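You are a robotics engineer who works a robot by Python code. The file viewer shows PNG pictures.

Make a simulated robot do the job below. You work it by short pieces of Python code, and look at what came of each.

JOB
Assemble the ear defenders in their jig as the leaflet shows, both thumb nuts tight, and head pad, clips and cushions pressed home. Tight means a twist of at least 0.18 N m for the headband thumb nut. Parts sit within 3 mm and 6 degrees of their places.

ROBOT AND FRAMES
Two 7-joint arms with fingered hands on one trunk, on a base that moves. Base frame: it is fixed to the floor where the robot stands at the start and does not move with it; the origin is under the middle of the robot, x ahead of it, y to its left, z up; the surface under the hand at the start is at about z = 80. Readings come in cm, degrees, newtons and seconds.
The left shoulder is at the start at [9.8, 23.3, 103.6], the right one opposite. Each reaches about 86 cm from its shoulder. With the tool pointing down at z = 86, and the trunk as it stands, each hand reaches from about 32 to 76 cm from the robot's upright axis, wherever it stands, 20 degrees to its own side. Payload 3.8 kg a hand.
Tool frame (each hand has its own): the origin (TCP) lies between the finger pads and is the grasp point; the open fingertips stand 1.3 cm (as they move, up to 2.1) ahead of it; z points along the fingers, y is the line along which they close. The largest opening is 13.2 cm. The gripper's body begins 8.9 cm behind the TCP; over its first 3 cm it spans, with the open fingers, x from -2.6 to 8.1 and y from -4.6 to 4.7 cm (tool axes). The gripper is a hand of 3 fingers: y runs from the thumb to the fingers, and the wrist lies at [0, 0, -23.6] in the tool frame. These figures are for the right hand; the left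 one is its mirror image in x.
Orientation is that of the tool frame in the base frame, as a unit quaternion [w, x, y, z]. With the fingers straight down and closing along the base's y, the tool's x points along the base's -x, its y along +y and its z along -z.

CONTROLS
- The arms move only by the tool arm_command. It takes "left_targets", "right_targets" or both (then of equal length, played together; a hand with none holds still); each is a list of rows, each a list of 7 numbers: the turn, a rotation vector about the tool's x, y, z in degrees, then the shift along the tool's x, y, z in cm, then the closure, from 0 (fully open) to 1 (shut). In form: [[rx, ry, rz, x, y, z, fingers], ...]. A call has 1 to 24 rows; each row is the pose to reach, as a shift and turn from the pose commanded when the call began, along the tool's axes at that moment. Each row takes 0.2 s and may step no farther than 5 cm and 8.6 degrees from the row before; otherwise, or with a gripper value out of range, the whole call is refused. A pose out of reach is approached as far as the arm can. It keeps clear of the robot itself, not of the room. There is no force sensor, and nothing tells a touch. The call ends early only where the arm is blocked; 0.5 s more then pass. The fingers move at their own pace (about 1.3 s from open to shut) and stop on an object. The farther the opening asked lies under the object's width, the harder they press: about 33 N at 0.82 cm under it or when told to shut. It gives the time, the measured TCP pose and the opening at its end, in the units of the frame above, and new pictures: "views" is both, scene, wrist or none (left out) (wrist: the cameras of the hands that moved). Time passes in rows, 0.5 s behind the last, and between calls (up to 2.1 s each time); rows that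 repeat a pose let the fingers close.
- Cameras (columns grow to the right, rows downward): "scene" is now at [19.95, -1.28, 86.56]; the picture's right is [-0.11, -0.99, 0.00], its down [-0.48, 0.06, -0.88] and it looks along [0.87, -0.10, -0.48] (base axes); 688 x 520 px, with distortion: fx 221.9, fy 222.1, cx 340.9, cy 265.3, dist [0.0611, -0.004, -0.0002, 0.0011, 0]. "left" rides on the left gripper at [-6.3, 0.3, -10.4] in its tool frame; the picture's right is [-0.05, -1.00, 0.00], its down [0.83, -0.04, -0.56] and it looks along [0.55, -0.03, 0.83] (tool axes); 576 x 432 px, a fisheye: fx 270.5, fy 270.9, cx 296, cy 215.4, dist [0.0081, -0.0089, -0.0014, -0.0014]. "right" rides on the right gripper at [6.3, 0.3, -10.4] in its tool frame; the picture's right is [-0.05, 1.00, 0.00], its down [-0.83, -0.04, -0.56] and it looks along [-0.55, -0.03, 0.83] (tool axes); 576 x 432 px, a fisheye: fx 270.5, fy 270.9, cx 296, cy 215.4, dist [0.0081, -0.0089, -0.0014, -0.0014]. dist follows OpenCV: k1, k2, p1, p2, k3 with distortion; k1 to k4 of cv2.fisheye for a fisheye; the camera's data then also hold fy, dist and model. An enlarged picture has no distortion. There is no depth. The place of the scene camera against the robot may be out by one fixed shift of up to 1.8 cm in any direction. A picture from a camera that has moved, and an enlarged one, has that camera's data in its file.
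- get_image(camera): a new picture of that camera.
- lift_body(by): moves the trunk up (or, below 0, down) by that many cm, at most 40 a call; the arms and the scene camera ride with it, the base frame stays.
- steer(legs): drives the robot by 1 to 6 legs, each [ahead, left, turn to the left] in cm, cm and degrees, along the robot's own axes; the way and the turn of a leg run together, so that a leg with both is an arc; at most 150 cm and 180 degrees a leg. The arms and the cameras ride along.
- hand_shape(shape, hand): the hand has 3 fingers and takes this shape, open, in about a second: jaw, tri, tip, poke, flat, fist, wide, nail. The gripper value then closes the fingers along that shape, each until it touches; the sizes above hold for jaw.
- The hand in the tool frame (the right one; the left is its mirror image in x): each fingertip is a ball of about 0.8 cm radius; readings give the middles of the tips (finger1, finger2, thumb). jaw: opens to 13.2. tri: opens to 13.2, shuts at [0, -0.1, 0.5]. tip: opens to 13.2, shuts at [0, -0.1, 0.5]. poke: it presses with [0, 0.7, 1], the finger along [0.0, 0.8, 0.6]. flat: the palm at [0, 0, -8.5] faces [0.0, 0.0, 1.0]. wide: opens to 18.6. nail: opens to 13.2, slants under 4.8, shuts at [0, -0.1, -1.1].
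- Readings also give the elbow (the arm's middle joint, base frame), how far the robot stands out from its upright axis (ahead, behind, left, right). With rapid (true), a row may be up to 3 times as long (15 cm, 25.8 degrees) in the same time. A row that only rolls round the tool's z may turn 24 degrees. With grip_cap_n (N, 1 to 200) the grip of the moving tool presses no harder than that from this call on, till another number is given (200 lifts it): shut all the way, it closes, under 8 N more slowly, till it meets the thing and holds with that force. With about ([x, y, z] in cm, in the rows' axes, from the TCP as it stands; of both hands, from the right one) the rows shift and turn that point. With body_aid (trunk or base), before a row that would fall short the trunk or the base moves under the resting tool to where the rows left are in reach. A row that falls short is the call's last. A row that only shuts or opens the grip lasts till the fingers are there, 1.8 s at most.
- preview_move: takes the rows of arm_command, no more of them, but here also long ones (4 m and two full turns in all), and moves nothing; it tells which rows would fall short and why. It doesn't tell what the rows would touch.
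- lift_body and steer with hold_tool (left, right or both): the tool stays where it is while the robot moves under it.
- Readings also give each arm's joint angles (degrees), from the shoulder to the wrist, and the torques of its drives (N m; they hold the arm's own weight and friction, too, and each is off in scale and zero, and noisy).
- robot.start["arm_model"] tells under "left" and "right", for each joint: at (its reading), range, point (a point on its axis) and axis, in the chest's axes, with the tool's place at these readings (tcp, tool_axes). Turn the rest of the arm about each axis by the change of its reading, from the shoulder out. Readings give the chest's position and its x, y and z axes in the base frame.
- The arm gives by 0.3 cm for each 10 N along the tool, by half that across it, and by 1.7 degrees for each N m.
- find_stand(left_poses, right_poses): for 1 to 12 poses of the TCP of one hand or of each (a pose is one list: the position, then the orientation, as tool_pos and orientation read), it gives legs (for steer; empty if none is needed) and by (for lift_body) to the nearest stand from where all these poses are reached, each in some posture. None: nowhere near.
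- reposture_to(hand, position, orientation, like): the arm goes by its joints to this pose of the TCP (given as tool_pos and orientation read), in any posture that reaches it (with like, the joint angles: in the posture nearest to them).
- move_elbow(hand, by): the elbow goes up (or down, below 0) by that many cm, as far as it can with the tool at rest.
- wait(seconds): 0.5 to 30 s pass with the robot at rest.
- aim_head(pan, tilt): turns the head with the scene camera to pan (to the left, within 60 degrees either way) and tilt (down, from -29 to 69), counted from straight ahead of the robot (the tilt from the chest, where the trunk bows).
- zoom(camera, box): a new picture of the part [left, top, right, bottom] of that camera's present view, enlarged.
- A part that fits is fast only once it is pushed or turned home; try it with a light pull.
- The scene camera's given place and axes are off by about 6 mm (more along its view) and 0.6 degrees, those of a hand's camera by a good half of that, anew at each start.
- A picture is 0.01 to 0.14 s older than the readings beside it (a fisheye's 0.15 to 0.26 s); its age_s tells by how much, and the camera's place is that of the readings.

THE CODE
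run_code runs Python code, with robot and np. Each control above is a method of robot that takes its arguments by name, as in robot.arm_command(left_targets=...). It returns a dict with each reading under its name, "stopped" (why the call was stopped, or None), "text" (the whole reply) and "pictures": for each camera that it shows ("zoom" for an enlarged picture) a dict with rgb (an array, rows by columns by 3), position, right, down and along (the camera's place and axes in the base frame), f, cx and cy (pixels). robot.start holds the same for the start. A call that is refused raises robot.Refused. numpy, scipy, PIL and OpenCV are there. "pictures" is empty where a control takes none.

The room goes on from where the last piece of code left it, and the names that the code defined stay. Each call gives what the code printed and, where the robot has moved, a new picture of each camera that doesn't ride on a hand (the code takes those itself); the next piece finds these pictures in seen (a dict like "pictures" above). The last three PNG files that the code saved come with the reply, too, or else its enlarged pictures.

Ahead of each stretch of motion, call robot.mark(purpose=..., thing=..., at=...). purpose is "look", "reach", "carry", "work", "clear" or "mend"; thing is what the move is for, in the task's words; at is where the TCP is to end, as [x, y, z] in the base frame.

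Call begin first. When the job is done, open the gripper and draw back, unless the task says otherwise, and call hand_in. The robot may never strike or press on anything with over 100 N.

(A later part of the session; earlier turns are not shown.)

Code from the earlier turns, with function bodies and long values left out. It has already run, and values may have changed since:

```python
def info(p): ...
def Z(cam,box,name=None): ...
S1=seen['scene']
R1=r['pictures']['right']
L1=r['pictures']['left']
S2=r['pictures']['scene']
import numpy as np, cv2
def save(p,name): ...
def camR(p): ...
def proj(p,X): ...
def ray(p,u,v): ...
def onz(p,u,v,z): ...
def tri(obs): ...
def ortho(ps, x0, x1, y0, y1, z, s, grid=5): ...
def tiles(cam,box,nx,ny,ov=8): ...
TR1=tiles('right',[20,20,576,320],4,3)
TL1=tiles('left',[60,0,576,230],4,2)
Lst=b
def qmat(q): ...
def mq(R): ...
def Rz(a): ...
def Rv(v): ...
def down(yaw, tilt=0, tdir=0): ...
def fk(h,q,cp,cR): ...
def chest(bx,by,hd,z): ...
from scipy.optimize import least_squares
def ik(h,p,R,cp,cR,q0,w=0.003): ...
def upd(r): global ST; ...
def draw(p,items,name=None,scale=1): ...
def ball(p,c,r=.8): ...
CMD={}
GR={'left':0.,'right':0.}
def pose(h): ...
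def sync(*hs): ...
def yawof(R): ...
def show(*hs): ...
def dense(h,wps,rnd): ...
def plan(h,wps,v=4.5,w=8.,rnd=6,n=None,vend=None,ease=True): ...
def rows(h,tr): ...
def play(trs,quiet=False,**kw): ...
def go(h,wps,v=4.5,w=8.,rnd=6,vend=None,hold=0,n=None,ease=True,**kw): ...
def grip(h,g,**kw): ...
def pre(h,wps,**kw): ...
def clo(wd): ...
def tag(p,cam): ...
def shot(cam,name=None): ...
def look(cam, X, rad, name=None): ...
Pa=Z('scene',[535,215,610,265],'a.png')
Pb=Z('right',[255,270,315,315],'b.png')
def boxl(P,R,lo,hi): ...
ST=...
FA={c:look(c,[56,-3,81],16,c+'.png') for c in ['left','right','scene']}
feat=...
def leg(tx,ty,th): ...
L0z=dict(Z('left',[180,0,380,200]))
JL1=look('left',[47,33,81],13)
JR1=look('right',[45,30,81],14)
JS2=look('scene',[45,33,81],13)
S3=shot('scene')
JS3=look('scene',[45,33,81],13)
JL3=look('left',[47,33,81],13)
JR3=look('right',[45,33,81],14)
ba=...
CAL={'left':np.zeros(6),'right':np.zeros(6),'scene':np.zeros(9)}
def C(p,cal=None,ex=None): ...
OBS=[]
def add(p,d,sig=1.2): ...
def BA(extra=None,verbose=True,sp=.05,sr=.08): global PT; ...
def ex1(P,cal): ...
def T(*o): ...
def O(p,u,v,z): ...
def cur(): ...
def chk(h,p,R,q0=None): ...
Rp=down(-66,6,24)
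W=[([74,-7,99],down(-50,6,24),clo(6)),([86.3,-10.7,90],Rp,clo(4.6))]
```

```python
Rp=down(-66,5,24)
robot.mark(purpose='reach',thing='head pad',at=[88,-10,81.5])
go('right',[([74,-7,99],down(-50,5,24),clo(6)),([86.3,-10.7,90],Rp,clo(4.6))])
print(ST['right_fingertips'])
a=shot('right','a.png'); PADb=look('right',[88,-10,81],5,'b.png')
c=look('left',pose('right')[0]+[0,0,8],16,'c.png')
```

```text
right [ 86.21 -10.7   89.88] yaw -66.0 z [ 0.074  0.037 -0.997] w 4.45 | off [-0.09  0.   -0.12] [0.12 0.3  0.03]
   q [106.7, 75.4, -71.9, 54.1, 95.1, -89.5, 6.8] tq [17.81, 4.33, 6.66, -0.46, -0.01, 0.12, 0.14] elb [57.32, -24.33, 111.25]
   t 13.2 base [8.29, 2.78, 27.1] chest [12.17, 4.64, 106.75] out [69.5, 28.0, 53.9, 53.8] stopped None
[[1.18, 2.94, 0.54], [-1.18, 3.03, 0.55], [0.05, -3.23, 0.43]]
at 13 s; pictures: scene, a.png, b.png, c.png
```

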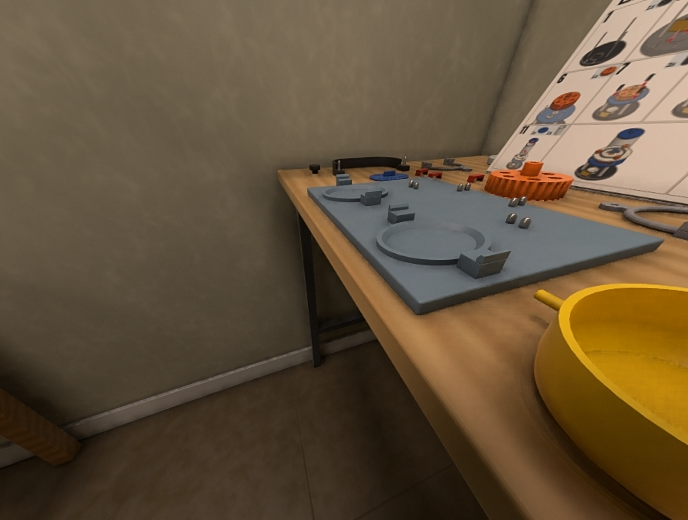

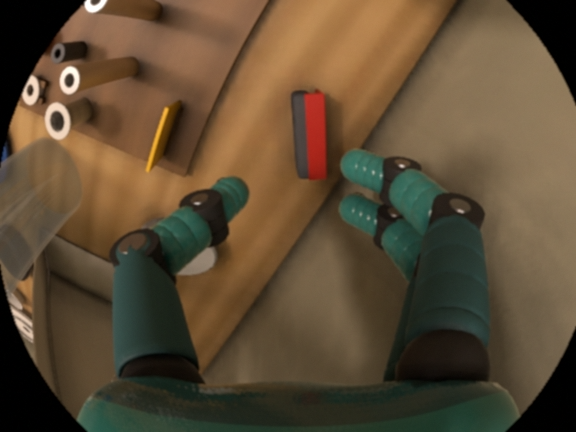

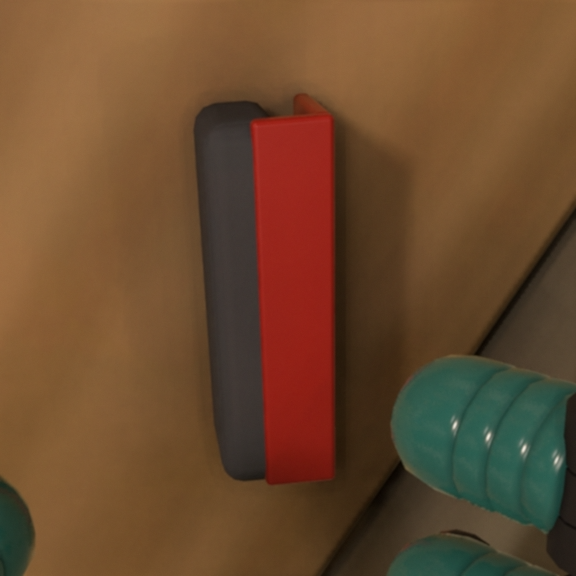

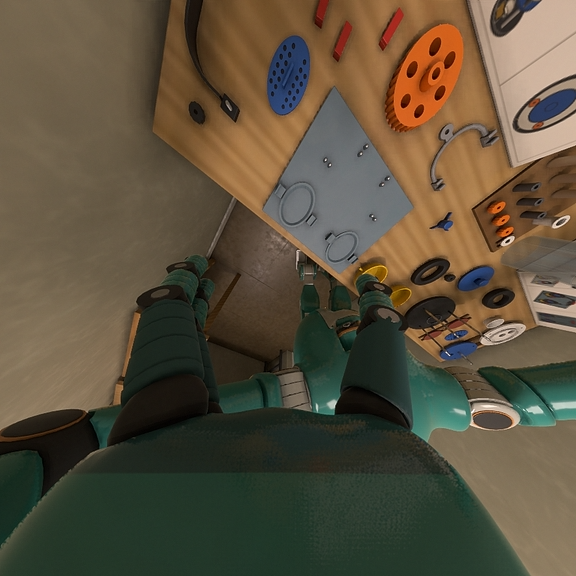

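```python
PADa=a
add(PADb,dict(padA=(252,120),padB=(332,114),padC=(333,480),padD=(268,485),padF=(302,93)))
add(Pb,dict(padA=(369,277),padB=(386,302),padC=(219,362),padD=(200,338),padF=(385,236)))
add(PADa,dict(sp3=(71,79),bush=(57,120),wash=(33,90),s3=(59,52)),sig=1)
add(Pb,dict(sp3=(284,122))); add(Pa,dict(sp3=(530,177))); add(FA['left'],dict(sp3=(369,96))); add(FA['scene'],dict(sp3=(486,51)))
def ex2(P,cal):
    z=np.array([P[k][2] for k in ['padA','padB','padC','padD']]); return np.r_[ex1(P,cal),(z-z.mean())/.02]
BA(ex2); print({k:PT[k].round(2).tolist() for k in PT if k[:3]=='pad' or k in('cFL','leaf','pLo')})
def intool(h,p,u,v,ax,val):
    P,R=np.array(p['st'][h+'_tool_pos']),qmat(p['st'][h+'_orientation']); c=C(p)
    o=R.T@(np.array(c['position'])-P); d=R.T@ray(c,u,v); return (o+d*(val-o[ax])/d[ax]).round(2)
for uv in [(484,210),(459,206),(421,165),(400,164),(341,164),(490,370),(488,300)]: print(uv,intool('right',PADa,*uv,0,1.6))
for uv in [(111,248),(135,246),(203,200),(249,190)]: print(uv,intool('right',PADa,*uv,0,.5))
print('edge',O(PADb,570,208,79.5),O(PADb,322,570,79.5))
```

```text
left [ 0.39 -0.02  0.15 -0.22 -0.08 -0.04] +- [0.15 0.16 0.19 0.18 0.13 0.13]
right [ 0.21  0.28 -0.07 -0.42  0.16 -0.34] +- [0.14 0.15 0.17 0.14 0.12 0.12]
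scene [ 0.09  0.21 -0.12 -0.23  0.09 -0.04 -0.66 -1.16 -0.58] +- [0.38 0.39 0.38 0.14 0.14 0.13 0.39 0.4  0.43]
left 6 rms 0.8 [] | left 0 rms 0.6 [] | left 9.7 rms 0.6 [] | right 9.7 rms 1.1 [] | right 6 rms 1.1 [] | scene 6 rms 0.8 [] | scene 9.7 rms 0.6 [] | left 6 rms 0.7 [] | right 6 rms 0.5 [] | scene 6 rms 0.7 [] | right 13.2 rms 0.4 [] | right 6 rms 0.9 [] | right 13.2 rms 0.6 [] | scene 6 rms 0.2 [] | 
ex {}
{'cFL': [58.43, 48.32, 80.83], 'leaf': [70.38, 6.19, 80.06], 'pLo': [49.95, 43.47, 81.92], 'padA': [86.25, -7.11, 82.7], 'padB': [87.41, -6.59, 82.71], 'padC': [90.13, -12.34, 82.72], 'padD': [88.98, -12.86, 82.71], 'padF': [87.35, -6.63, 80.04]}
(484, 210) [ 1.6   6.52 -4.35]
(459, 206) [ 1.6   5.61 -4.06]
(421, 165) [ 1.6   5.53 -0.83]
(400, 164) [ 1.6   4.58 -0.75]
(341, 164) [ 1.6   2.08 -0.71]
(490, 370) [ 1.6   3.75 -9.4 ]
(488, 300) [ 1.6   4.48 -7.82]
(111, 248) [ 0.5  -6.69 -4.36]
(135, 246) [ 0.5  -5.57 -4.23]
(203, 200) [ 0.5  -3.7  -1.23]
(249, 190) [ 0.5  -1.79 -0.57]
edge [93.32 -6.63 79.5 ] [ 92.1  -15.84  79.5 ]
at 13 s; pictures: none, as the robot has not moved
```

```python
Wr=tag(Z('right',[380,20,560,200]),'right'); save(Wr,'a.png')
n=np.array([np.cos(np.radians(-7.6)),np.sin(np.radians(-7.6)),0]); tv=np.array([-n[1],n[0],0]); E0=np.array([93.32,-6.63,0])
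def wallimg(p,g,s=12):
    a=np.arange(-8,14,1/s); z=np.arange(96,81,-1/s)
    X=E0+n*g+tv*a[None,:,None]+np.array([0,0,1.])*z[:,None,None]
    uv=proj(C(p),X).astype('float32'); im=np.asarray(p['rgb']).astype('float32').mean(2)
    ok=(uv[...,0]>1)&(uv[...,0]<im.shape[1]-2)&(uv[...,1]>1)&(uv[...,1]<im.shape[0]-2)
    w=cv2.remap(im,uv[...,0],uv[...,1],cv2.INTER_LINEAR,borderMode=cv2.BORDER_REPLICATE)
    hp=cv2.GaussianBlur(w,(0,0),3)-cv2.GaussianBlur(w,(0,0),14)
    return hp,ok
outs=[]
for p in [Wr,Pa,FA['scene'],S1,S2,Pb]:
    hp,ok=wallimg(p,1); outs.append(np.clip(128+hp*40,0,255)*ok)
save(np.vstack([np.hstack(outs[:3]),np.hstack(outs[3:])]),'b.png')
for nm,p in [('Pa',Pa),('S1',S1),('S2',S2),('Pb',Pb)]:
    res=[]
    for g in np.arange(-1,5.1,.5):
        A,oa=wallimg(Wr,g); B,ob=wallimg(p,g); m=oa&ob&(np.abs(A)<3)&(np.abs(B)<3)
        res.append(round(float(np.corrcoef(A[m],B[m])[0,1]),2) if m.sum()>200 else None)
    print(nm,res)
```

```text
Pa [0.22, -0.18, 0.14, 0.43, 0.31, 0.05, -0.04, 0.04, 0.15, 0.28, 0.18, 0.08, 0.13]
S1 [0.33, 0.26, 0.22, 0.07, -0.06, -0.19, -0.25, -0.24, -0.22, -0.2, -0.17, -0.11, -0.05]
S2 [0.21, 0.11, 0.34, 0.27, 0.09, -0.04, -0.15, -0.16, -0.1, -0.1, -0.09, -0.08, -0.02]
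Pb [0.16, 0.37, 0.63, 0.62, 0.46, 0.26, 0.01, -0.02, -0.01, 0.06, 0.08, 0.07, 0.03]
at 13 s; pictures: a.png, b.png
```

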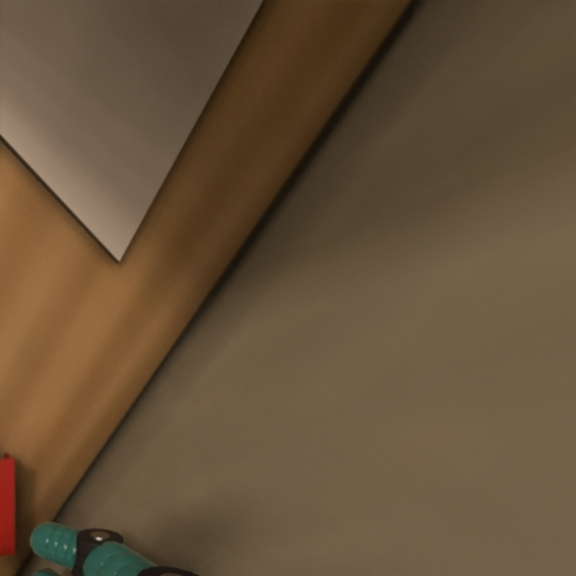

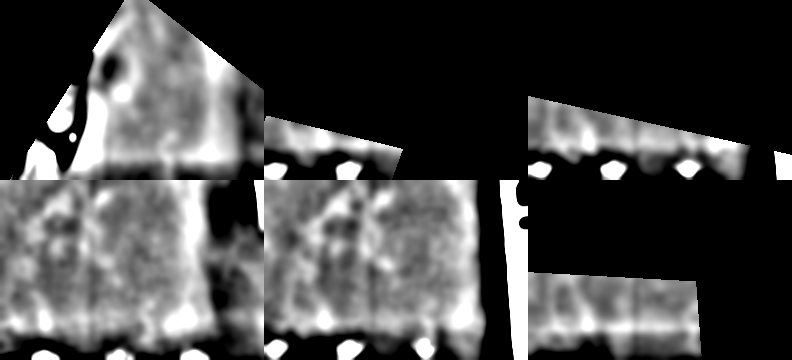

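```python
A_,B_,C_,D_=[PT['pad'+k] for k in 'ABCD']
pc=(A_+B_+C_+D_)/4; pu=(A_+B_-C_-D_); pu[2]=0; pu/=np.linalg.norm(pu); pw=np.array([pu[1],-pu[0],0])
print(pc,pu,pw,np.degrees(np.arctan2(pw[1],pw[0])))
for uv,z in [((196,140),82.2),((214,420),82.2),((225,102),80.0),((265,112),80.0),((296,100),80.0),((302,93),80.0)]:
    X=onz(C(PADb),*uv,z)-pc; print(uv,round(X@pu,2),round(X@pw,2))
def tipsW(h,st=None):
    st=st or ST; P,R=np.array(st[h+'_tool_pos']),qmat(st[h+'_orientation']); return [P+R@np.array(t) for t in st[h+'_fingertips']]
f=look('right',pose('right')[0],5)
draw(C(f),[(ball(C(f),t),(255,255,0)) for t in tipsW('right')],'a.png')
```

```text
[88.193219   -9.72539592 82.70839698] [-0.42843982  0.90357032  0.        ] [0.90357032 0.42843982 0.        ] 25.368588017312828
(196, 140) 2.88 -1.49
(214, 420) -1.98 -1.53
(225, 102) 3.11 -0.81
(265, 112) 2.89 -0.09
(296, 100) 3.04 0.47
(302, 93) 3.14 0.58
at 13 s; pictures: a.png
```

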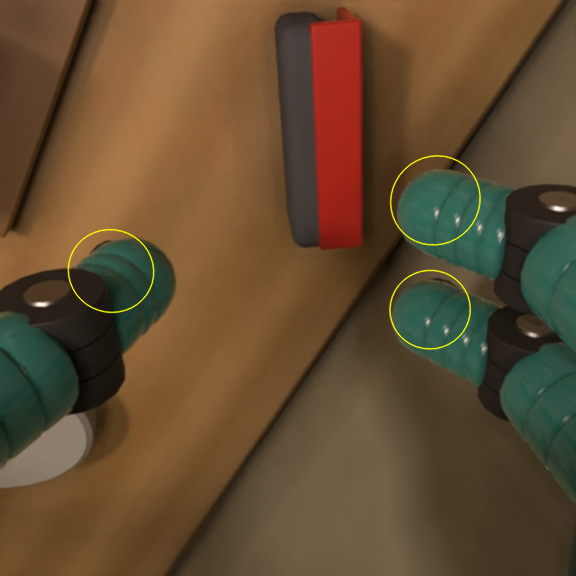

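```python
Rg=Rv(pw*-14)@down(-64.6,7,25.4)
g=pc+pu*.4+pw*-.6; g[2]=81.85
def wallgap(p,R,kn=5.8):
    pts=[[x,kn,-5] for x in(-2.1,2.1)]+[[x,4.7,z] for x in(-2.6,2.8) for z in(-9,-12)]+[[x,y,-23.6] for x,y in[(-3.5,3.5),(0,5),(-5,0)]]
    return np.round([(E0-(p+R@np.array(q)))@n+.3 for q in pts],1)
print(wallgap(*pose('right'),5.9),wallgap(g,Rg)); chk('right',g,Rg)
go('right',[(g+[-.25,-.1,3.6],Rg,clo(3.75)),(g,Rg)],v=2.5,w=6,rnd=1.5)
print(ST['right_fingertips'])
f=look('right',pose('right')[0],4.5); draw(C(f),[(ball(C(f),t),(255,255,0)) for t in tipsW('right')],'a.png'); PADc=f
b=shot('right','b.png')
```

```text
[1.  3.2 2.1 2.3 4.9 5.1 3.6 4.2 5.8] [1.  3.2 2.6 3.3 5.4 6.1 6.5 7.1 8.5]
ik [102.  71. -78.  62.  82. -80.  17.] err 0.00 elb [ 58. -23. 108.] sh-wr 56.1
right [87.49 -9.77 81.85] yaw -64.0 z [ 0.213 -0.164 -0.963] w 3.84 | off [ 0.01 -0.15  0.  ] [ 0.12 -0.06 -0.25]
   q [105.0, 72.5, -81.7, 63.1, 83.9, -79.0, 17.5] tq [18.7, 3.05, 7.24, -1.61, -0.1, 0.16, 0.14] elb [57.95, -22.92, 108.4]
   t 14.7 base [8.29, 2.78, 27.1] chest [12.32, 4.82, 106.16] out [70.8, 28.0, 53.8, 52.6] stopped None
[[1.21, 2.7, 0.48], [-1.2, 2.67, 0.48], [0.08, -2.82, 0.37]]
at 15 s; pictures: scene, a.png, b.png
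```

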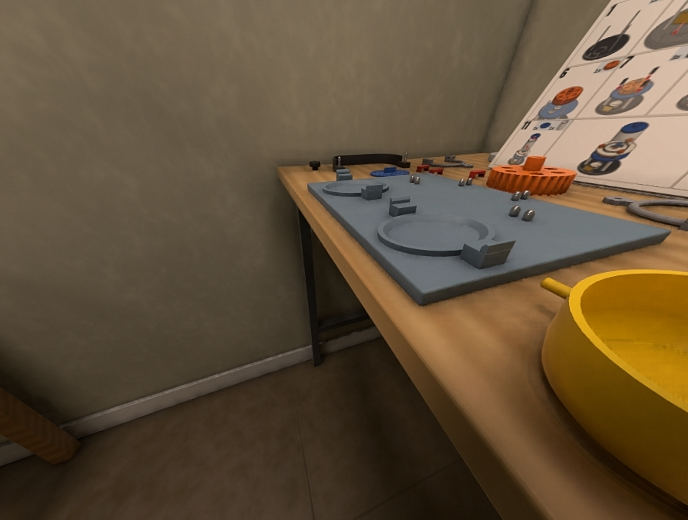

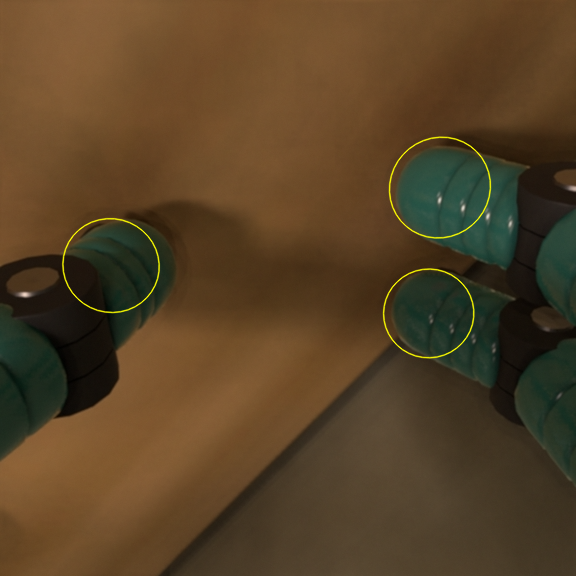

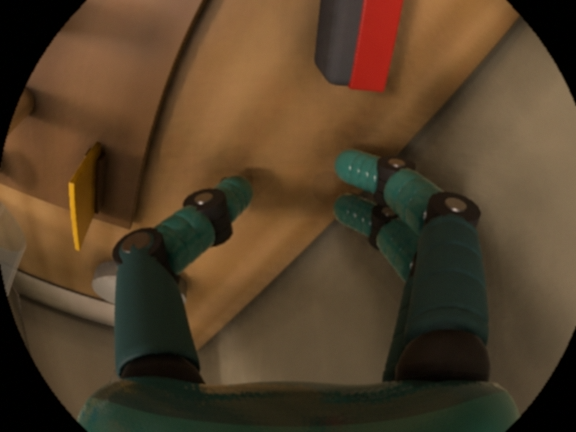

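```python
PADe=b
print(proj(C(b),np.array([A_,B_,C_,D_])).round(0))
print([O(b,*uv,82.7) for uv in [(350,89),(386,92)]])
c=tag(Z('right',[260,0,460,110]),'right'); PADd=c; save(c,'a.png')
print(info({k:v for k,v in b.items() if k not in('st','cam')}))
print(info({k:v for k,v in PADb.items() if k not in('st','cam')}))
print(ST['text'])
```

```text
[[291. 151.]
 [326. 149.]
 [319. 251.]
 [295. 254.]]
[array([87.04, -4.24, 82.7 ]), array([88.22, -3.78, 82.7 ])]
{'position': [83.03, -2.49, 90.32], 'right': [0.906, 0.403, 0.132], 'down': [0.187, -0.659, 0.729], 'along': [0.381, -0.635, -0.672], 'f': 270.5, 'cx': 296.0, 'cy': 215.4, 'fy': 270.9, 'dist': [0.008, -0.009, -0.001, -0.001], 'model': 'fisheye', 'age_s': 0.174, 'rgb': None}
{'position': [83.19, -5.37, 100.34], 'right': [0.93, 0.358, 0.082], 'down': [0.259, -0.797, 0.546], 'along': [0.261, -0.487, -0.834], 'f': 1042.4, 'cx': 215.0, 'cy': 619.6, 'age_s': 0.169, 'rgb': None}
t: 14.7
left_tool_pos: [34.68, 44.21, 110.18]
left_orientation: [0.0, -0.235, 0.972, -0.001]
left_gripper_width: 13.18
left_shape: jaw
left_fingertips: [[-1.11, 7.4, 0.5], [1.18, 7.32, 0.48], [-0.03, -7.48, 0.35]]
left_joint angles: [132.6, 82.6, -61.4, 104.7, -59.6, 115.6, -28.5]
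left_joint torques: [8.64, 0.69, 6.63, -2.7, -0.09, -0.06, -0.17]
left_elbow: [11.82, 56.86, 119.57]
right_tool_pos: [87.49, -9.77, 81.85]
right_orientation: [0.135, 0.525, 0.84, -0.013]
right_gripper_width: 3.84
right_shape: jaw
right_fingertips: [[1.21, 2.7, 0.48], [-1.2, 2.67, 0.48], [0.08, -2.82, 0.37]]
right_joint angles: [105.0, 72.5, -81.7, 63.1, 83.9, -79.0, 17.5]
right_joint torques: [18.7, 3.05, 7.24, -1.61, -0.1, 0.16, 0.14]
right_elbow: [57.95, -22.92, 108.4]
right joints allow a turn about the tool's z of: [150.0, -190.0]
trunk travel left (down, up): [-36.5, 11.6]
robot x, y, heading: [8.29, 2.78, 27.1]
stands out: [70.8, 28.0, 53.8, 52.6]
chest position: [12.32, 4.82, 106.16]
chest axes: [[0.7863, 0.4017, -0.4694], [-0.455, 0.8905, 0.0], [0.418, 0.2136, 0.883]]
head pan, tilt: [34.9, 31.9]
at 15 s; pictures: a.png
```

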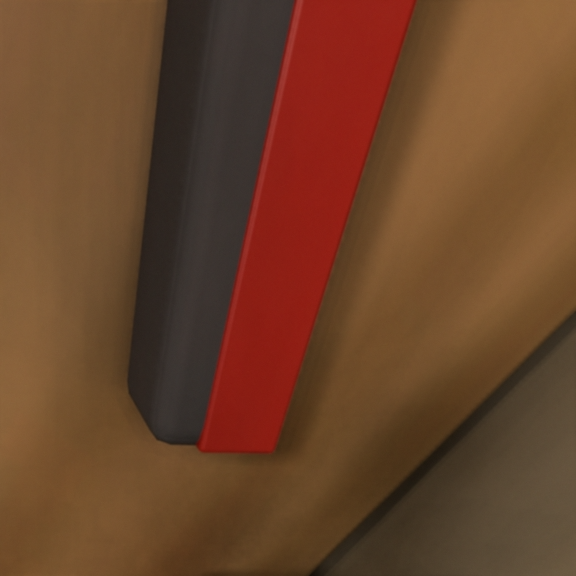

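```python
c=tag(Z('right',[200,0,520,20]),'right'); PADf=c
draw(C(c),[(np.array([A_,B_,C_,D_,A_]),(0,255,0)),(np.array([E0-tv*10+[0,0,79.8],E0+tv*12+[0,0,79.8]]),(0,255,255))],'a.png')
print([O(PADd,*uv,82.7) for uv in [(200,450),(276,451),(298,2),(417,2)]])
print('plate corner',O(Wr,120,262,80),O(Wr,2,135,80),O(Wr,262,2,80))
```

```text
[array([87.02, -4.22, 82.7 ]), array([88.17, -3.79, 82.7 ]), array([85.63, -0.46, 82.7 ]), array([8.671e+01, 5.000e-02, 8.270e+01])]
plate corner [89.27  3.51 80.  ] [82.19  4.47 80.  ] [90.28 11.21 80.  ]
at 15 s; pictures: a.png
```

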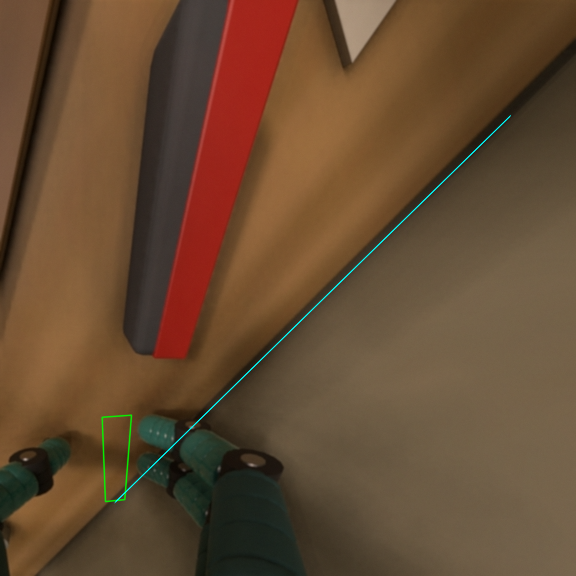

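```python
col='''
def handpts(h,wd):
    s=1 if h=='right' else -1; t=wd/2+.8; kn=min(8.4,5.0+wd*.22); P=[]
    for sy,xs in((1,(-2.1,2.1)),(-1,(-1.1,1.1))):
        for x in xs: P+=[[x,sy*(t+.8),.5],[x,sy*min(8.4,t+2.3),-1.3],[x,sy*kn,-5],[x*.6,sy*t,1.3]]
    P+=[[x,y,z] for x in(-2.8,0,2.8) for y in(-4.7,0,4.7) for z in(-8.9,-11.5,-14)]
    P+=[[s*x,y,z] for x in(5,8.1) for y in(-2.7,0,2.7) for z in(-8.9,-11,-13.5)]
    P+=[[4.8*np.cos(a),4.8*np.sin(a),z] for a in np.arange(12)*np.pi/6 for z in(-17,-20,-23.6,-27)]
    return np.array(P)
def d_rect(X,o,a,b):
    o,a,b=map(np.array,(o,a,b)); u=a-o; v=b-o; v=v-u*(v@u)/(u@u); s=np.clip((X-o)@u/(u@u),0,1); t=np.clip((X-o)@v/(v@v),0,1)
    return np.linalg.norm(X-o-s[:,None]*u-t[:,None]*v,axis=1)
def d_cyl(X,c,r,top):
    dr=np.hypot(X[:,0]-c[0],X[:,1]-c[1])-r; dz=X[:,2]-top
    return np.where((dr>0)&(dz>0),np.hypot(dr,dz),np.maximum(dr,dz))
WN=np.array([np.cos(np.radians(-7.6)),np.sin(np.radians(-7.6)),0]); WT=np.array([-WN[1],WN[0],0])
OBST={'back':lambda X:(np.array([93.32,-6.63,0])-X)@WN+.3,'lwall':lambda X:(np.array([36.3,76.9,0])-X)@WT+.3,
'Lleaf':lambda X:d_rect(X,[70.3,6.2,80],[76,48.8,80],[86,4,106.4]),'Rleaf':lambda X:d_rect(X,[60.3,-30.3,80],[54.6,-73,80],[76,-32.4,106.4]),
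'tube':lambda X:d_cyl(X,[64.3,-21.3],5.2,93),'spacers':lambda X:np.min([d_cyl(X,c,.9,88) for c in[(73.4,-8.8),(74,-4.3),(74.6,.2)]],0),
'rods':lambda X:np.min([d_cyl(X,c,.5,95) for c in[(35,-17.3),(39,-27),(28,-25.5)]],0),'wheel':lambda X:d_cyl(X,[67.5,35],5.6,84.3)}
def clear(h,tr):
    res={}
    for i,(p,R,g) in enumerate(tr):
        H=handpts(h,13.2*(1-g)); X=p+H@R.T
        for k,f in OBST.items():
            d=f(X); j=d.argmin()
            if k not in res or d[j]<res[k][0]: res[k]=(round(float(d[j]),1),i,H[j].round(1).tolist())
    print(len(tr),'rows; clear',{k:v for k,v in res.items() if v[0]<5})
'''
open('col.py','w').write(col); exec(col)
pu=np.array([-.35,.937,0]); pw=np.array([.937,.35,0]); pc=np.array([86.49,-1.02,82.7])
Rg=Rv(pw*18)@down(-69.5,6,20.5); g=pc-pu*.5-pw*.45; g[2]=81.85
W=[([86.2,-8.6,85.2],Rv(pw*-5)@down(-66,7,22)),(g-pu*1.2+[0,0,3.6],Rg),(g,Rg)]
clear('right',[(*CMD['right'],GR['right'])]); clear('right',plan('right',W,v=2.5,w=7,rnd=1.5)); chk('right',g,Rg)
```

```text
1 rows; clear {'back': (0.8, 0, [-2.1, 5.0, -1.3]), 'spacers': (4.8, 0, [8.1, -2.7, -11.0])}
8 rows; clear {'back': (1.1, 4, [-2.1, 5.8, -5.0]), 'Lleaf': (4.3, 7, [8.1, -2.7, -11.0])}
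ik [ 99.  66. -67.  45. 108. -79.   7.] err 0.00 elb [ 59. -21. 105.] sh-wr 59.5
at 15 s; pictures: none, as the robot has not moved
```

```python
Rg=Rv(pw*14)@down(-69.5,5,20.5); g=pc-pu*.3-pw*.45; g[2]=81.85
W=[([86.0,-8.6,85.2],Rv(pw*-7)@down(-66,7,22)),(g-pu*.9-pw*.2+[0,0,3.6],Rg),(g,Rg)]
clear('right',plan('right',W,v=2.5,w=7,rnd=1.5))
robot.mark(purpose='mend',thing='head pad',at=g.round(1).tolist())
go('right',W,v=2.5,w=7,rnd=1.5)
f=look('right',pose('right')[0],4.5); draw(C(f),[(ball(C(f),t),(255,255,0)) for t in tipsW('right')],'a.png'); PADc=f
```

```text
8 rows; clear {'back': (1.4, 0, [-2.1, 5.0, -1.3]), 'Lleaf': (3.2, 5, [8.1, 0.0, -13.5]), 'spacers': (4.9, 0, [8.1, -2.7, -8.9])}
right [86.09 -1.6  81.77] yaw -70.3 z [-0.008  0.253 -0.967] w 3.79 | off [-0.08 -0.14 -0.08] [-0.18  0.37 -0.13]
   q [100.7, 64.8, -70.7, 44.4, 105.8, -79.9, 8.2] tq [20.45, 4.75, 6.25, 0.18, 0.22, 0.12, 0.18] elb [59.15, -19.72, 106.3]
   t 16.7 base [8.29, 2.78, 27.1] chest [12.27, 4.71, 106.42] out [73.4, 28.0, 53.9, 50.5] stopped None
at 17 s; pictures: scene, a.png
```

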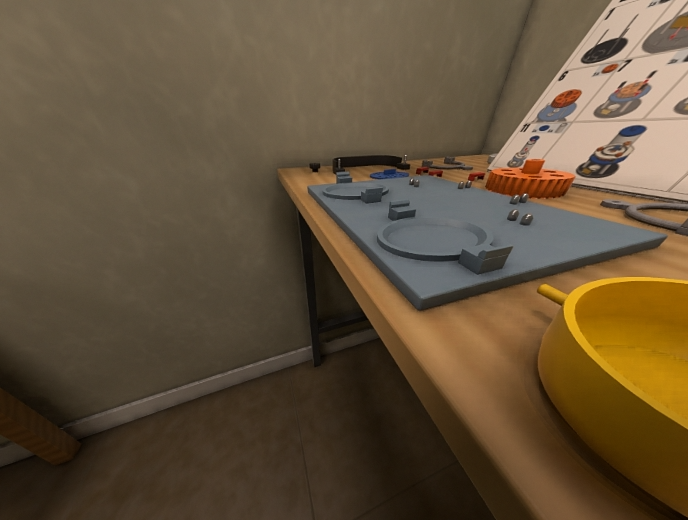

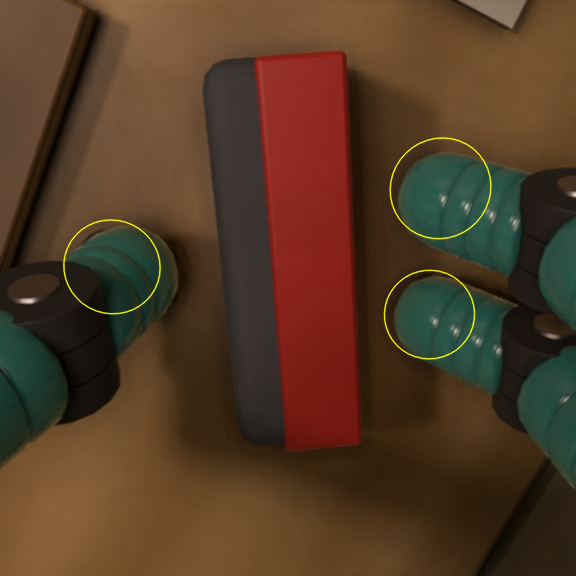

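```python
add(PADc,dict(qA=(256,57),qB=(344,52),qC=(360,445),qD=(287,450)))
add(PADd,dict(qD=(200,450),qC=(276,451)))
grip('right',1.0,grip_cap_n=30); print(ST['right_fingertips'])
f=look('right',pose('right')[0],4.5); draw(C(f),[(ball(C(f),t),(255,255,0)) for t in tipsW('right')],'a.png'); PADg=f
```

```text
right [86.11 -1.62 81.8 ] yaw -70.3 z [-0.006  0.254 -0.967] w 1.82 | off [-0.06 -0.16 -0.05] [-0.15  0.21 -0.15]
   q [100.7, 64.9, -70.7, 44.5, 105.8, -79.9, 8.2] tq [20.45, 4.67, 6.47, -0.14, 0.32, 0.14, 0.15] elb [58.94, -19.77, 106.03]
   t 18.2 base [8.29, 2.78, 27.1] chest [12.29, 4.7, 106.41] out [72.9, 28.0, 53.8, 50.5] stopped None
[[1.21, 1.68, 0.52], [-1.18, 1.76, 0.48], [-0.05, -1.47, 0.24]]
at 18 s; pictures: scene, a.png
```

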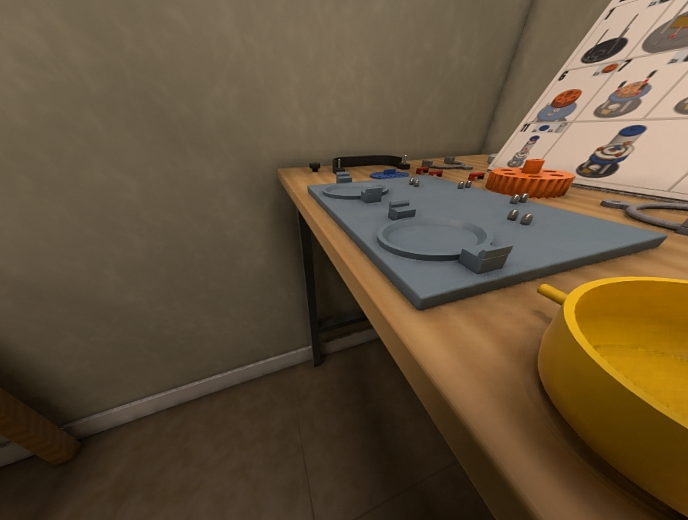

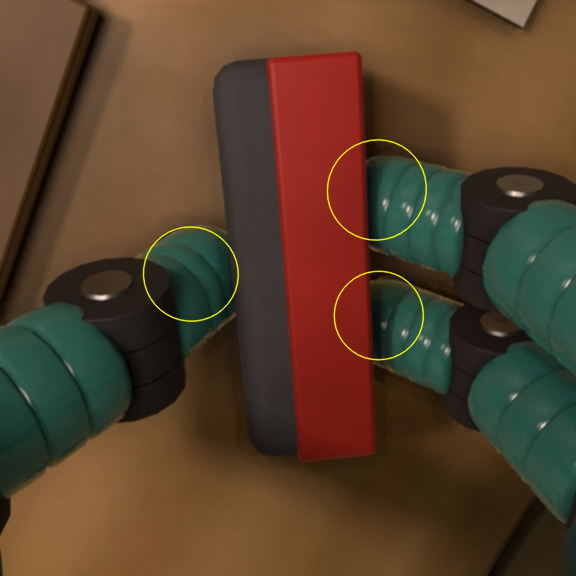

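```python
p0,Rr=CMD['right']
Rc=Rv(pw*14)@down(-65,5,25)
W=[(p0+[-.8,-.7,5],Rr),([78,-4,94.5],Rr),([49,13,97],Rc)]
tr=plan('right',W,rnd=5); clear('right',tr); chk('right',W[-1][0],Rc)
robot.mark(purpose='carry',thing='head pad',at=[48,4,100])
play({'right':tr})
PADh=look('right',pose('right')[0],4.5,'a.png')
JR4=look('right',[50,33,81],13,'b.png')
```

```text
13 rows; clear {'back': (2.4, 0, [-2.8, 4.7, -14.0]), 'Lleaf': (2.0, 1, [8.1, 2.7, -13.5]), 'spacers': (4.9, 3, [-0.7, -0.8, 1.3])}
ik [121.  73. -65. 128. 107. -81.  87.] err 0.00 elb [ 57. -22. 116.] sh-wr 32.8
right [49.13 12.96 97.07] yaw -65.8 z [-0.008  0.265 -0.964] w 1.83 | off [ 0.13 -0.04  0.07] [ 0.15  0.2  -0.14]
   q [119.4, 72.7, -63.3, 127.4, 106.4, -82.0, 87.4] tq [14.89, 0.43, 7.26, -3.29, -0.11, 0.37, 0.15] elb [57.19, -21.81, 115.45]
   t 21.3 base [8.29, 2.78, 27.1] chest [12.27, 4.69, 106.46] out [51.1, 28.0, 53.8, 50.5] stopped None
at 21 s; pictures: scene, a.png, b.png
```

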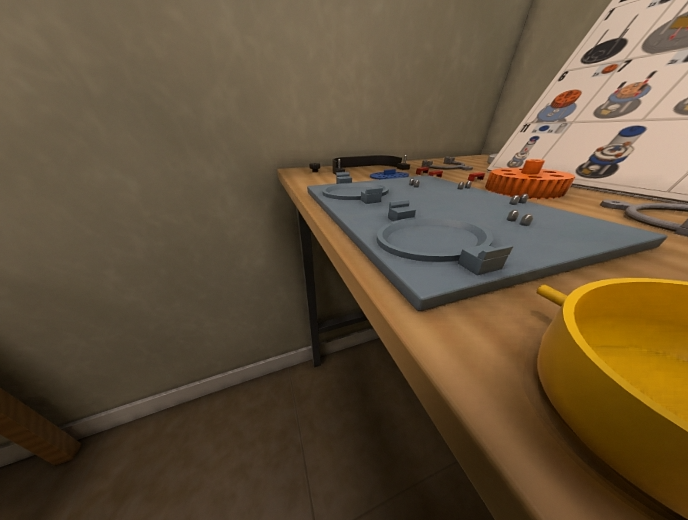

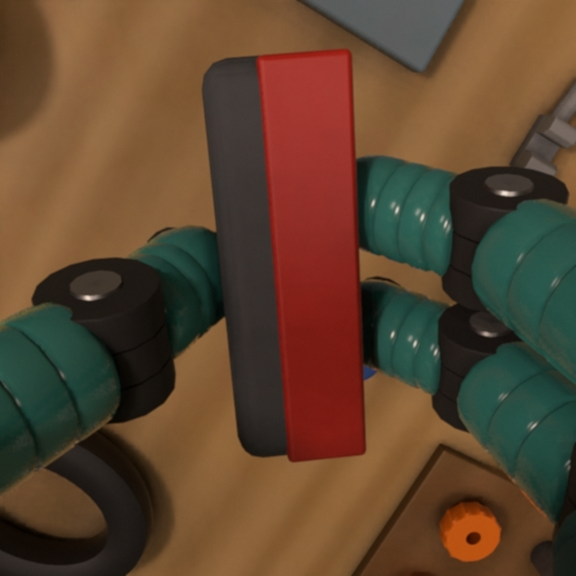

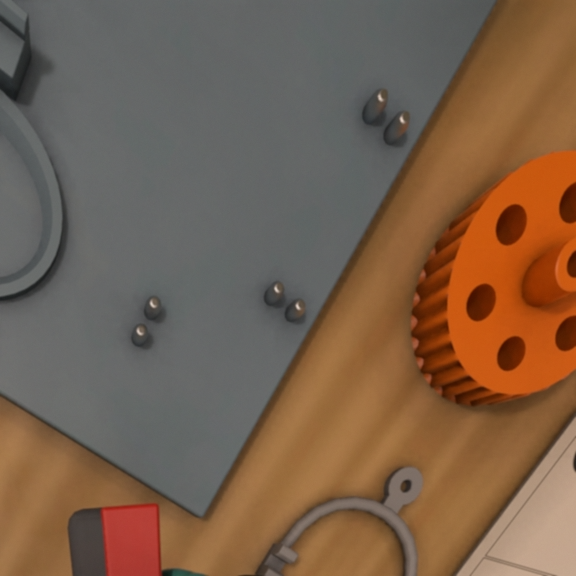

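```python
add(JR4,dict(pRo=(142,332),pRi=(154,304),tRn=(280,289),tRf=(300,306),tLn=(383,95),tLf=(405,117),cFR=(203,518)))
upd(robot.lift_body(by=4))
r=upd(robot.steer(legs=[leg(8,17,-5)])); sync(); show()
S4=shot('scene'); print(S4['position'])
BS4=look('scene',[56,67,81],13,'a.png'); JS4=look('scene',[48,35,81],12,'b.png'); BL4=look('left',[55,66,81],13,'c.png')
```

```text
left [ 52.21  38.58 114.25] yaw -4.6 z [ 0.  0. -1.] w 13.18 | off [0. 0. 0.] [0. 0. 0.]
   q [124.9, 80.5, -59.7, 103.2, -61.6, 114.9, -30.1] tq [9.48, 1.25, 6.52, -2.23, -0.08, -0.03, -0.17] elb [38.8, 61.21, 124.34]
right [ 47.99   4.49 101.17] yaw -97.6 z [ 0.137  0.223 -0.965] w 1.83 | off [0. 0. 0.] [0. 0. 0.]
   q [101.9, 64.7, -47.1, 124.8, 101.0, -92.8, 88.3] tq [16.97, 1.21, 7.33, -1.87, -0.12, 0.21, 0.12] elb [38.24, -28.3, 114.4]
   t 24.7 base [7.69, 17.15, -4.7] chest [11.24, 16.75, 110.66] out [51.1, 28.0, 53.6, 50.0] stopped None
[27.43 21.8  94.8 ]
at 25 s; pictures: scene, a.png, b.png, c.png
```

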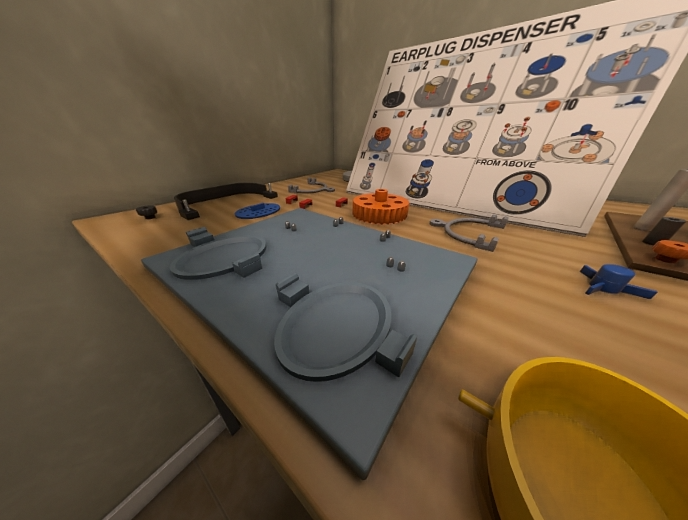

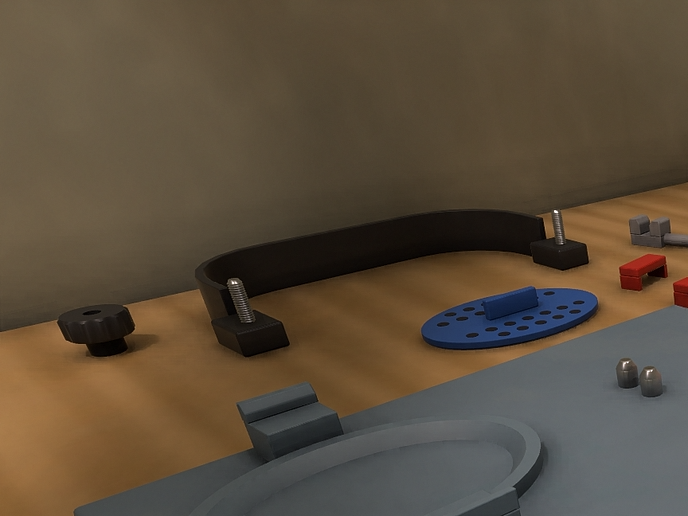

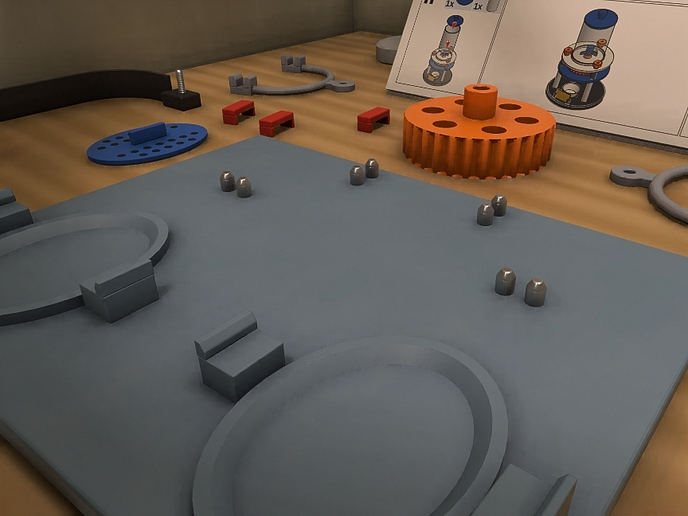

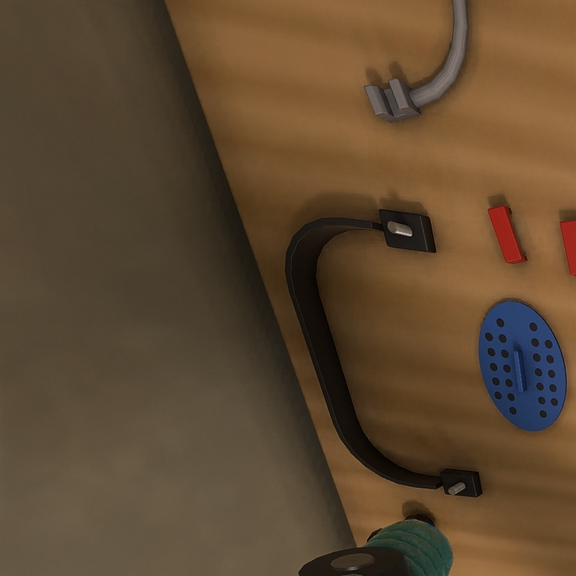

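```python
add(JS4,dict(pLo=(227,173),pLi=(244,179),tLn=(358,167),tLf=(373,160),tRn=(486,205),tRf=(500,197),pRi=(507,270),pRo=(537,281),cFL=(257,136)))
JL4=look('left',[48,35,81],11,'a.png')
CL4=tag(Z('left',[60,0,400,30]),'left'); save(CL4,'b.png')
c=look('scene',[80,52,81],9,'c.png'); YS4=c
```

```text
at 25 s; pictures: a.png, b.png, c.png
```

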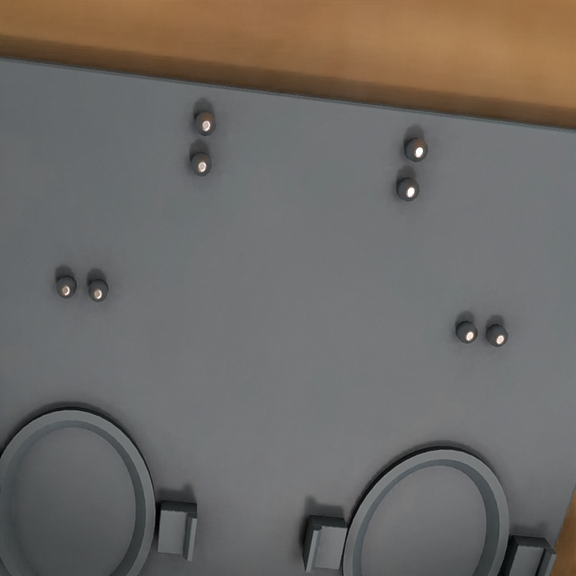

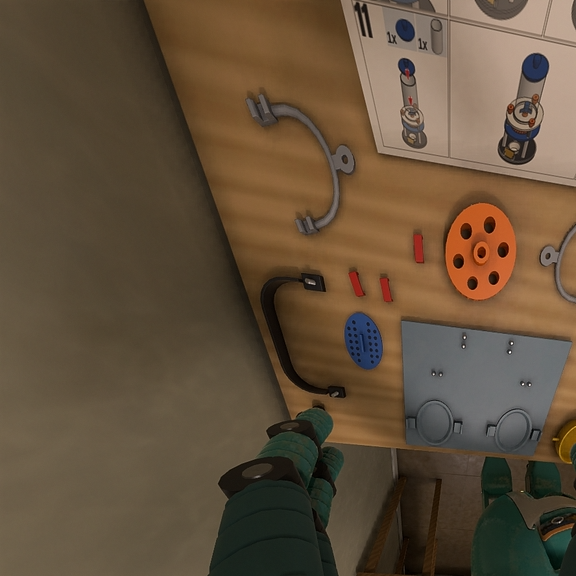

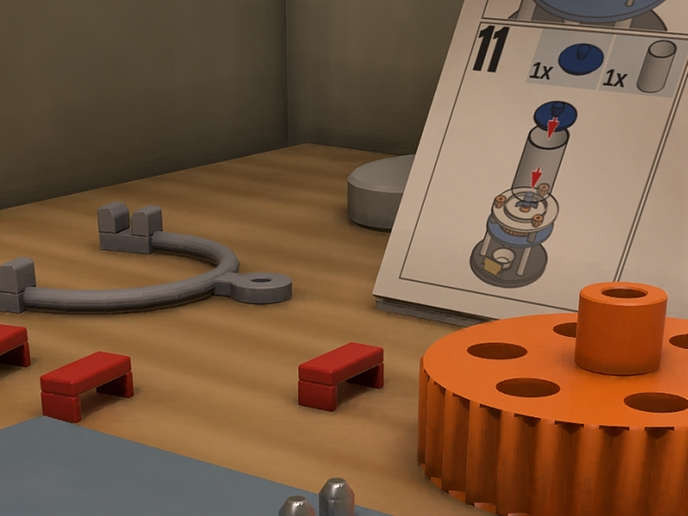

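```python
add(JL4,dict(pLo=(66,290),pLi=(98,294),tLf=(206,125),tLn=(202,167),tRf=(419,152),tRn=(411,192),pRi=(470,337),pRo=(500,340)))
Bf_L=look('left',[64,64,81],5); Bn_L=look('left',[47,66,81],5); Bf_S=look('scene',[64,64,81],5); Bn_S=look('scene',[47,66,81],5)
def gam(p,g=.6): return (255*(np.asarray(p['rgb'] if isinstance(p,dict) else p)/255.)**g).astype('uint8')
save(np.hstack([gam(Bf_L),gam(Bn_L)]),'a.png'); save(np.hstack([gam(Bf_S),gam(Bn_S)]),'b.png')
```

```text
at 25 s; pictures: a.png, b.png
```

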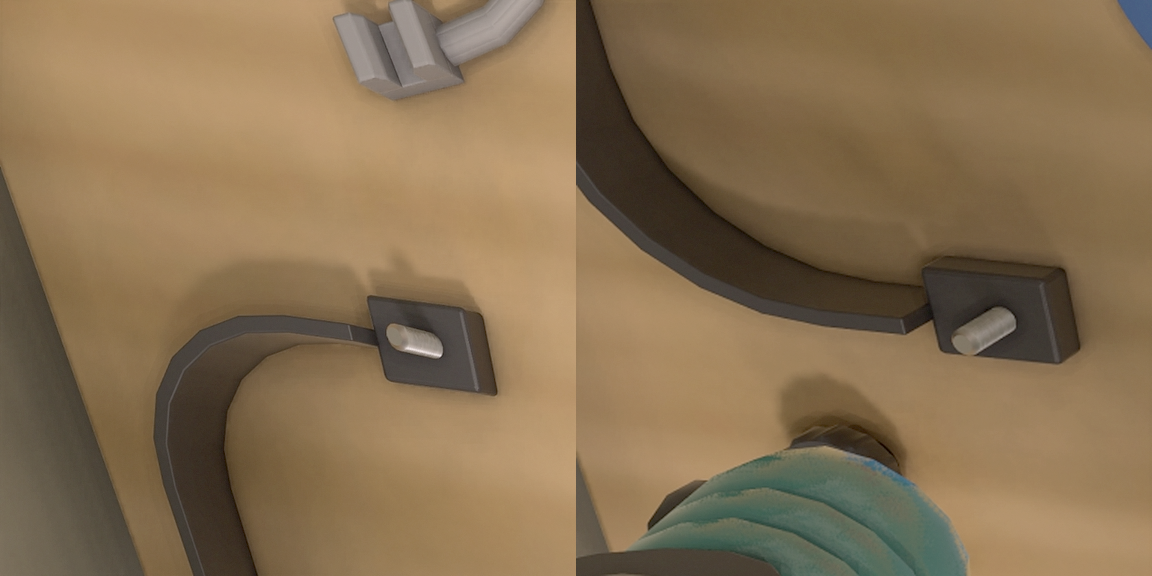

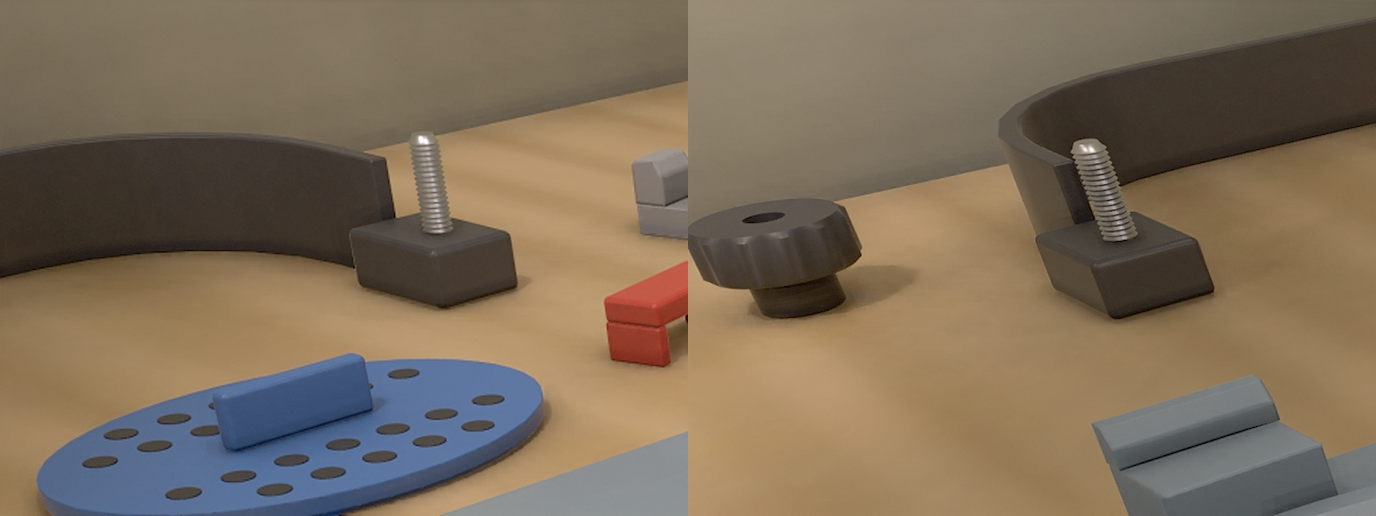

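```python
add(Bf_L,dict(fFO=(461,309),fFI=(478,391),fBI=(387,380),fFOb=(482,314),fFIb=(497,393),fS=(398,337),fE=(351,333)),2)
add(Bf_S,dict(fBI=(350,231),fFI=(437,255),fFO=(510,233),fFIb=(443,307),fFOb=(517,286),fS=(422,134),fE=(378,157)),2)
add(Bn_L,dict(nFI=(467,281),nFO=(484,363),nBO=(364,350),nFIb=(488,268),nFOb=(504,347),nS=(390,342),nE=(328,326)),2)
add(Bn_S,dict(nBO=(348,237),nFO=(406,266),nFI=(509,238),nFOb=(425,319),nFIb=(526,291),nS=(399,141),nE=(376,162)),2)
def same(P,ks,s):
    z=np.array([P[k][2] for k in ks]); return (z-z.mean())/s
def ex3(P,cal): return np.r_[ex2(P,cal),same(P,['fFOb','fFIb','nFOb','nFIb','padF'],.03),same(P,['padA','qC','qD'],.03)]
BA(ex3)
print({k:v.round(2).tolist() for k,v in PT.items() if k[0] in 'fnptc'})
save(gam(ortho([C(BL4),C(Bf_L),C(Bn_L)],40,70,56,78,PT['fE'][2],28,grid=2)),'a.png')
save(ortho([C(JL1),C(JL4)],28,62,17,54,PT['cFL'][2]+.5,26,grid=2),'b.png')
```

```text
left [ 0.48  0.01  0.18 -0.22 -0.13 -0.11] +- [0.12 0.13 0.14 0.15 0.12 0.11]
right [ 0.2   0.18 -0.04 -0.48  0.19 -0.33] +- [0.1  0.11 0.11 0.1  0.12 0.1 ]
scene [ 0.09  0.18 -0.12 -0.35  0.05  0.05 -0.62 -1.08 -0.46] +- [0.38 0.38 0.38 0.1  0.11 0.09 0.38 0.39 0.4 ]
left 6 rms 0.8 [] | left 0 rms 0.6 [] | left 9.7 rms 0.6 [] | right 9.7 rms 1.1 [] | right 6 rms 1.1 [] | scene 6 rms 0.8 [] | scene 9.7 rms 0.7 [] | left 6 rms 0.8 [] | right 6 rms 0.5 [] | scene 6 rms 0.7 [] | right 13.2 rms 0.4 [] | right 6 rms 0.9 [] | right 13.2 rms 0.7 [] | scene 6 rms 0.2 [] | right 16.7 rms 0.6 [] | right 14.7 rms 0.5 [] | right 21.3 rms 0.7 [] | scene 24.7 rms 0.7 [] | left 24.7 rms 0.5 [] | left 24.7 rms 0.6 [] | scene 24.7 rms 0.4 [] | left 24.7 rms 0.4 [] | scene 24.7 rms 0.3 [] | 
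ex {('scene', 9.7): [-0.0, -0.1, -0.05, -0.05, 0.03, -0.03]}
{'cFL': [58.34, 48.29, 80.9], 'cFR': [54.28, 18.48, 80.89], 'cNR': [30.59, 21.76, 80.9], 'fBI': [62.87, 62.53, 81.09], 'fE': [63.8, 62.39, 82.37], 'fFI': [62.58, 59.87, 81.02], 'fFIb': [62.58, 59.9, 79.98], 'fFO': [64.43, 59.66, 81.07], 'fFOb': [64.43, 59.66, 79.98], 'fS': [63.58, 60.75, 83.04], 'nBO': [45.98, 64.88, 81.01], 'nE': [46.9, 64.69, 82.31], 'nFI': [47.49, 61.91, 81.06], 'nFIb': [47.48, 61.93, 79.97], 'nFO': [45.59, 62.18, 81.02], 'nFOb': [45.6, 62.19, 79.96], 'nS': [46.68, 63.02, 83.02], 'nut': [47.98, -11.15, 81.53], 'pLi': [49.7, 42.1, 81.98], 'pLo': [49.87, 43.43, 81.98], 'pRi': [47.53, 26.55, 81.98], 'pRo': [47.37, 25.25, 81.98], 'padA': [86.23, -7.08, 82.66], 'padB': [87.38, -6.55, 82.67], 'padC': [90.11, -12.3, 82.67], 'padD': [88.95, -12.82, 82.66], 'padF': [87.33, -6.6, 79.98], 'tLf': [55.61, 37.53, 81.99], 'tLn': [54.23, 37.73, 81.99], 'tRf': [54.48, 29.39, 81.98], 'tRn': [53.11, 29.59, 81.98], 'trayTL': [61.91, 4.51, 80.38]}
at 25 s; pictures: a.png, b.png
```

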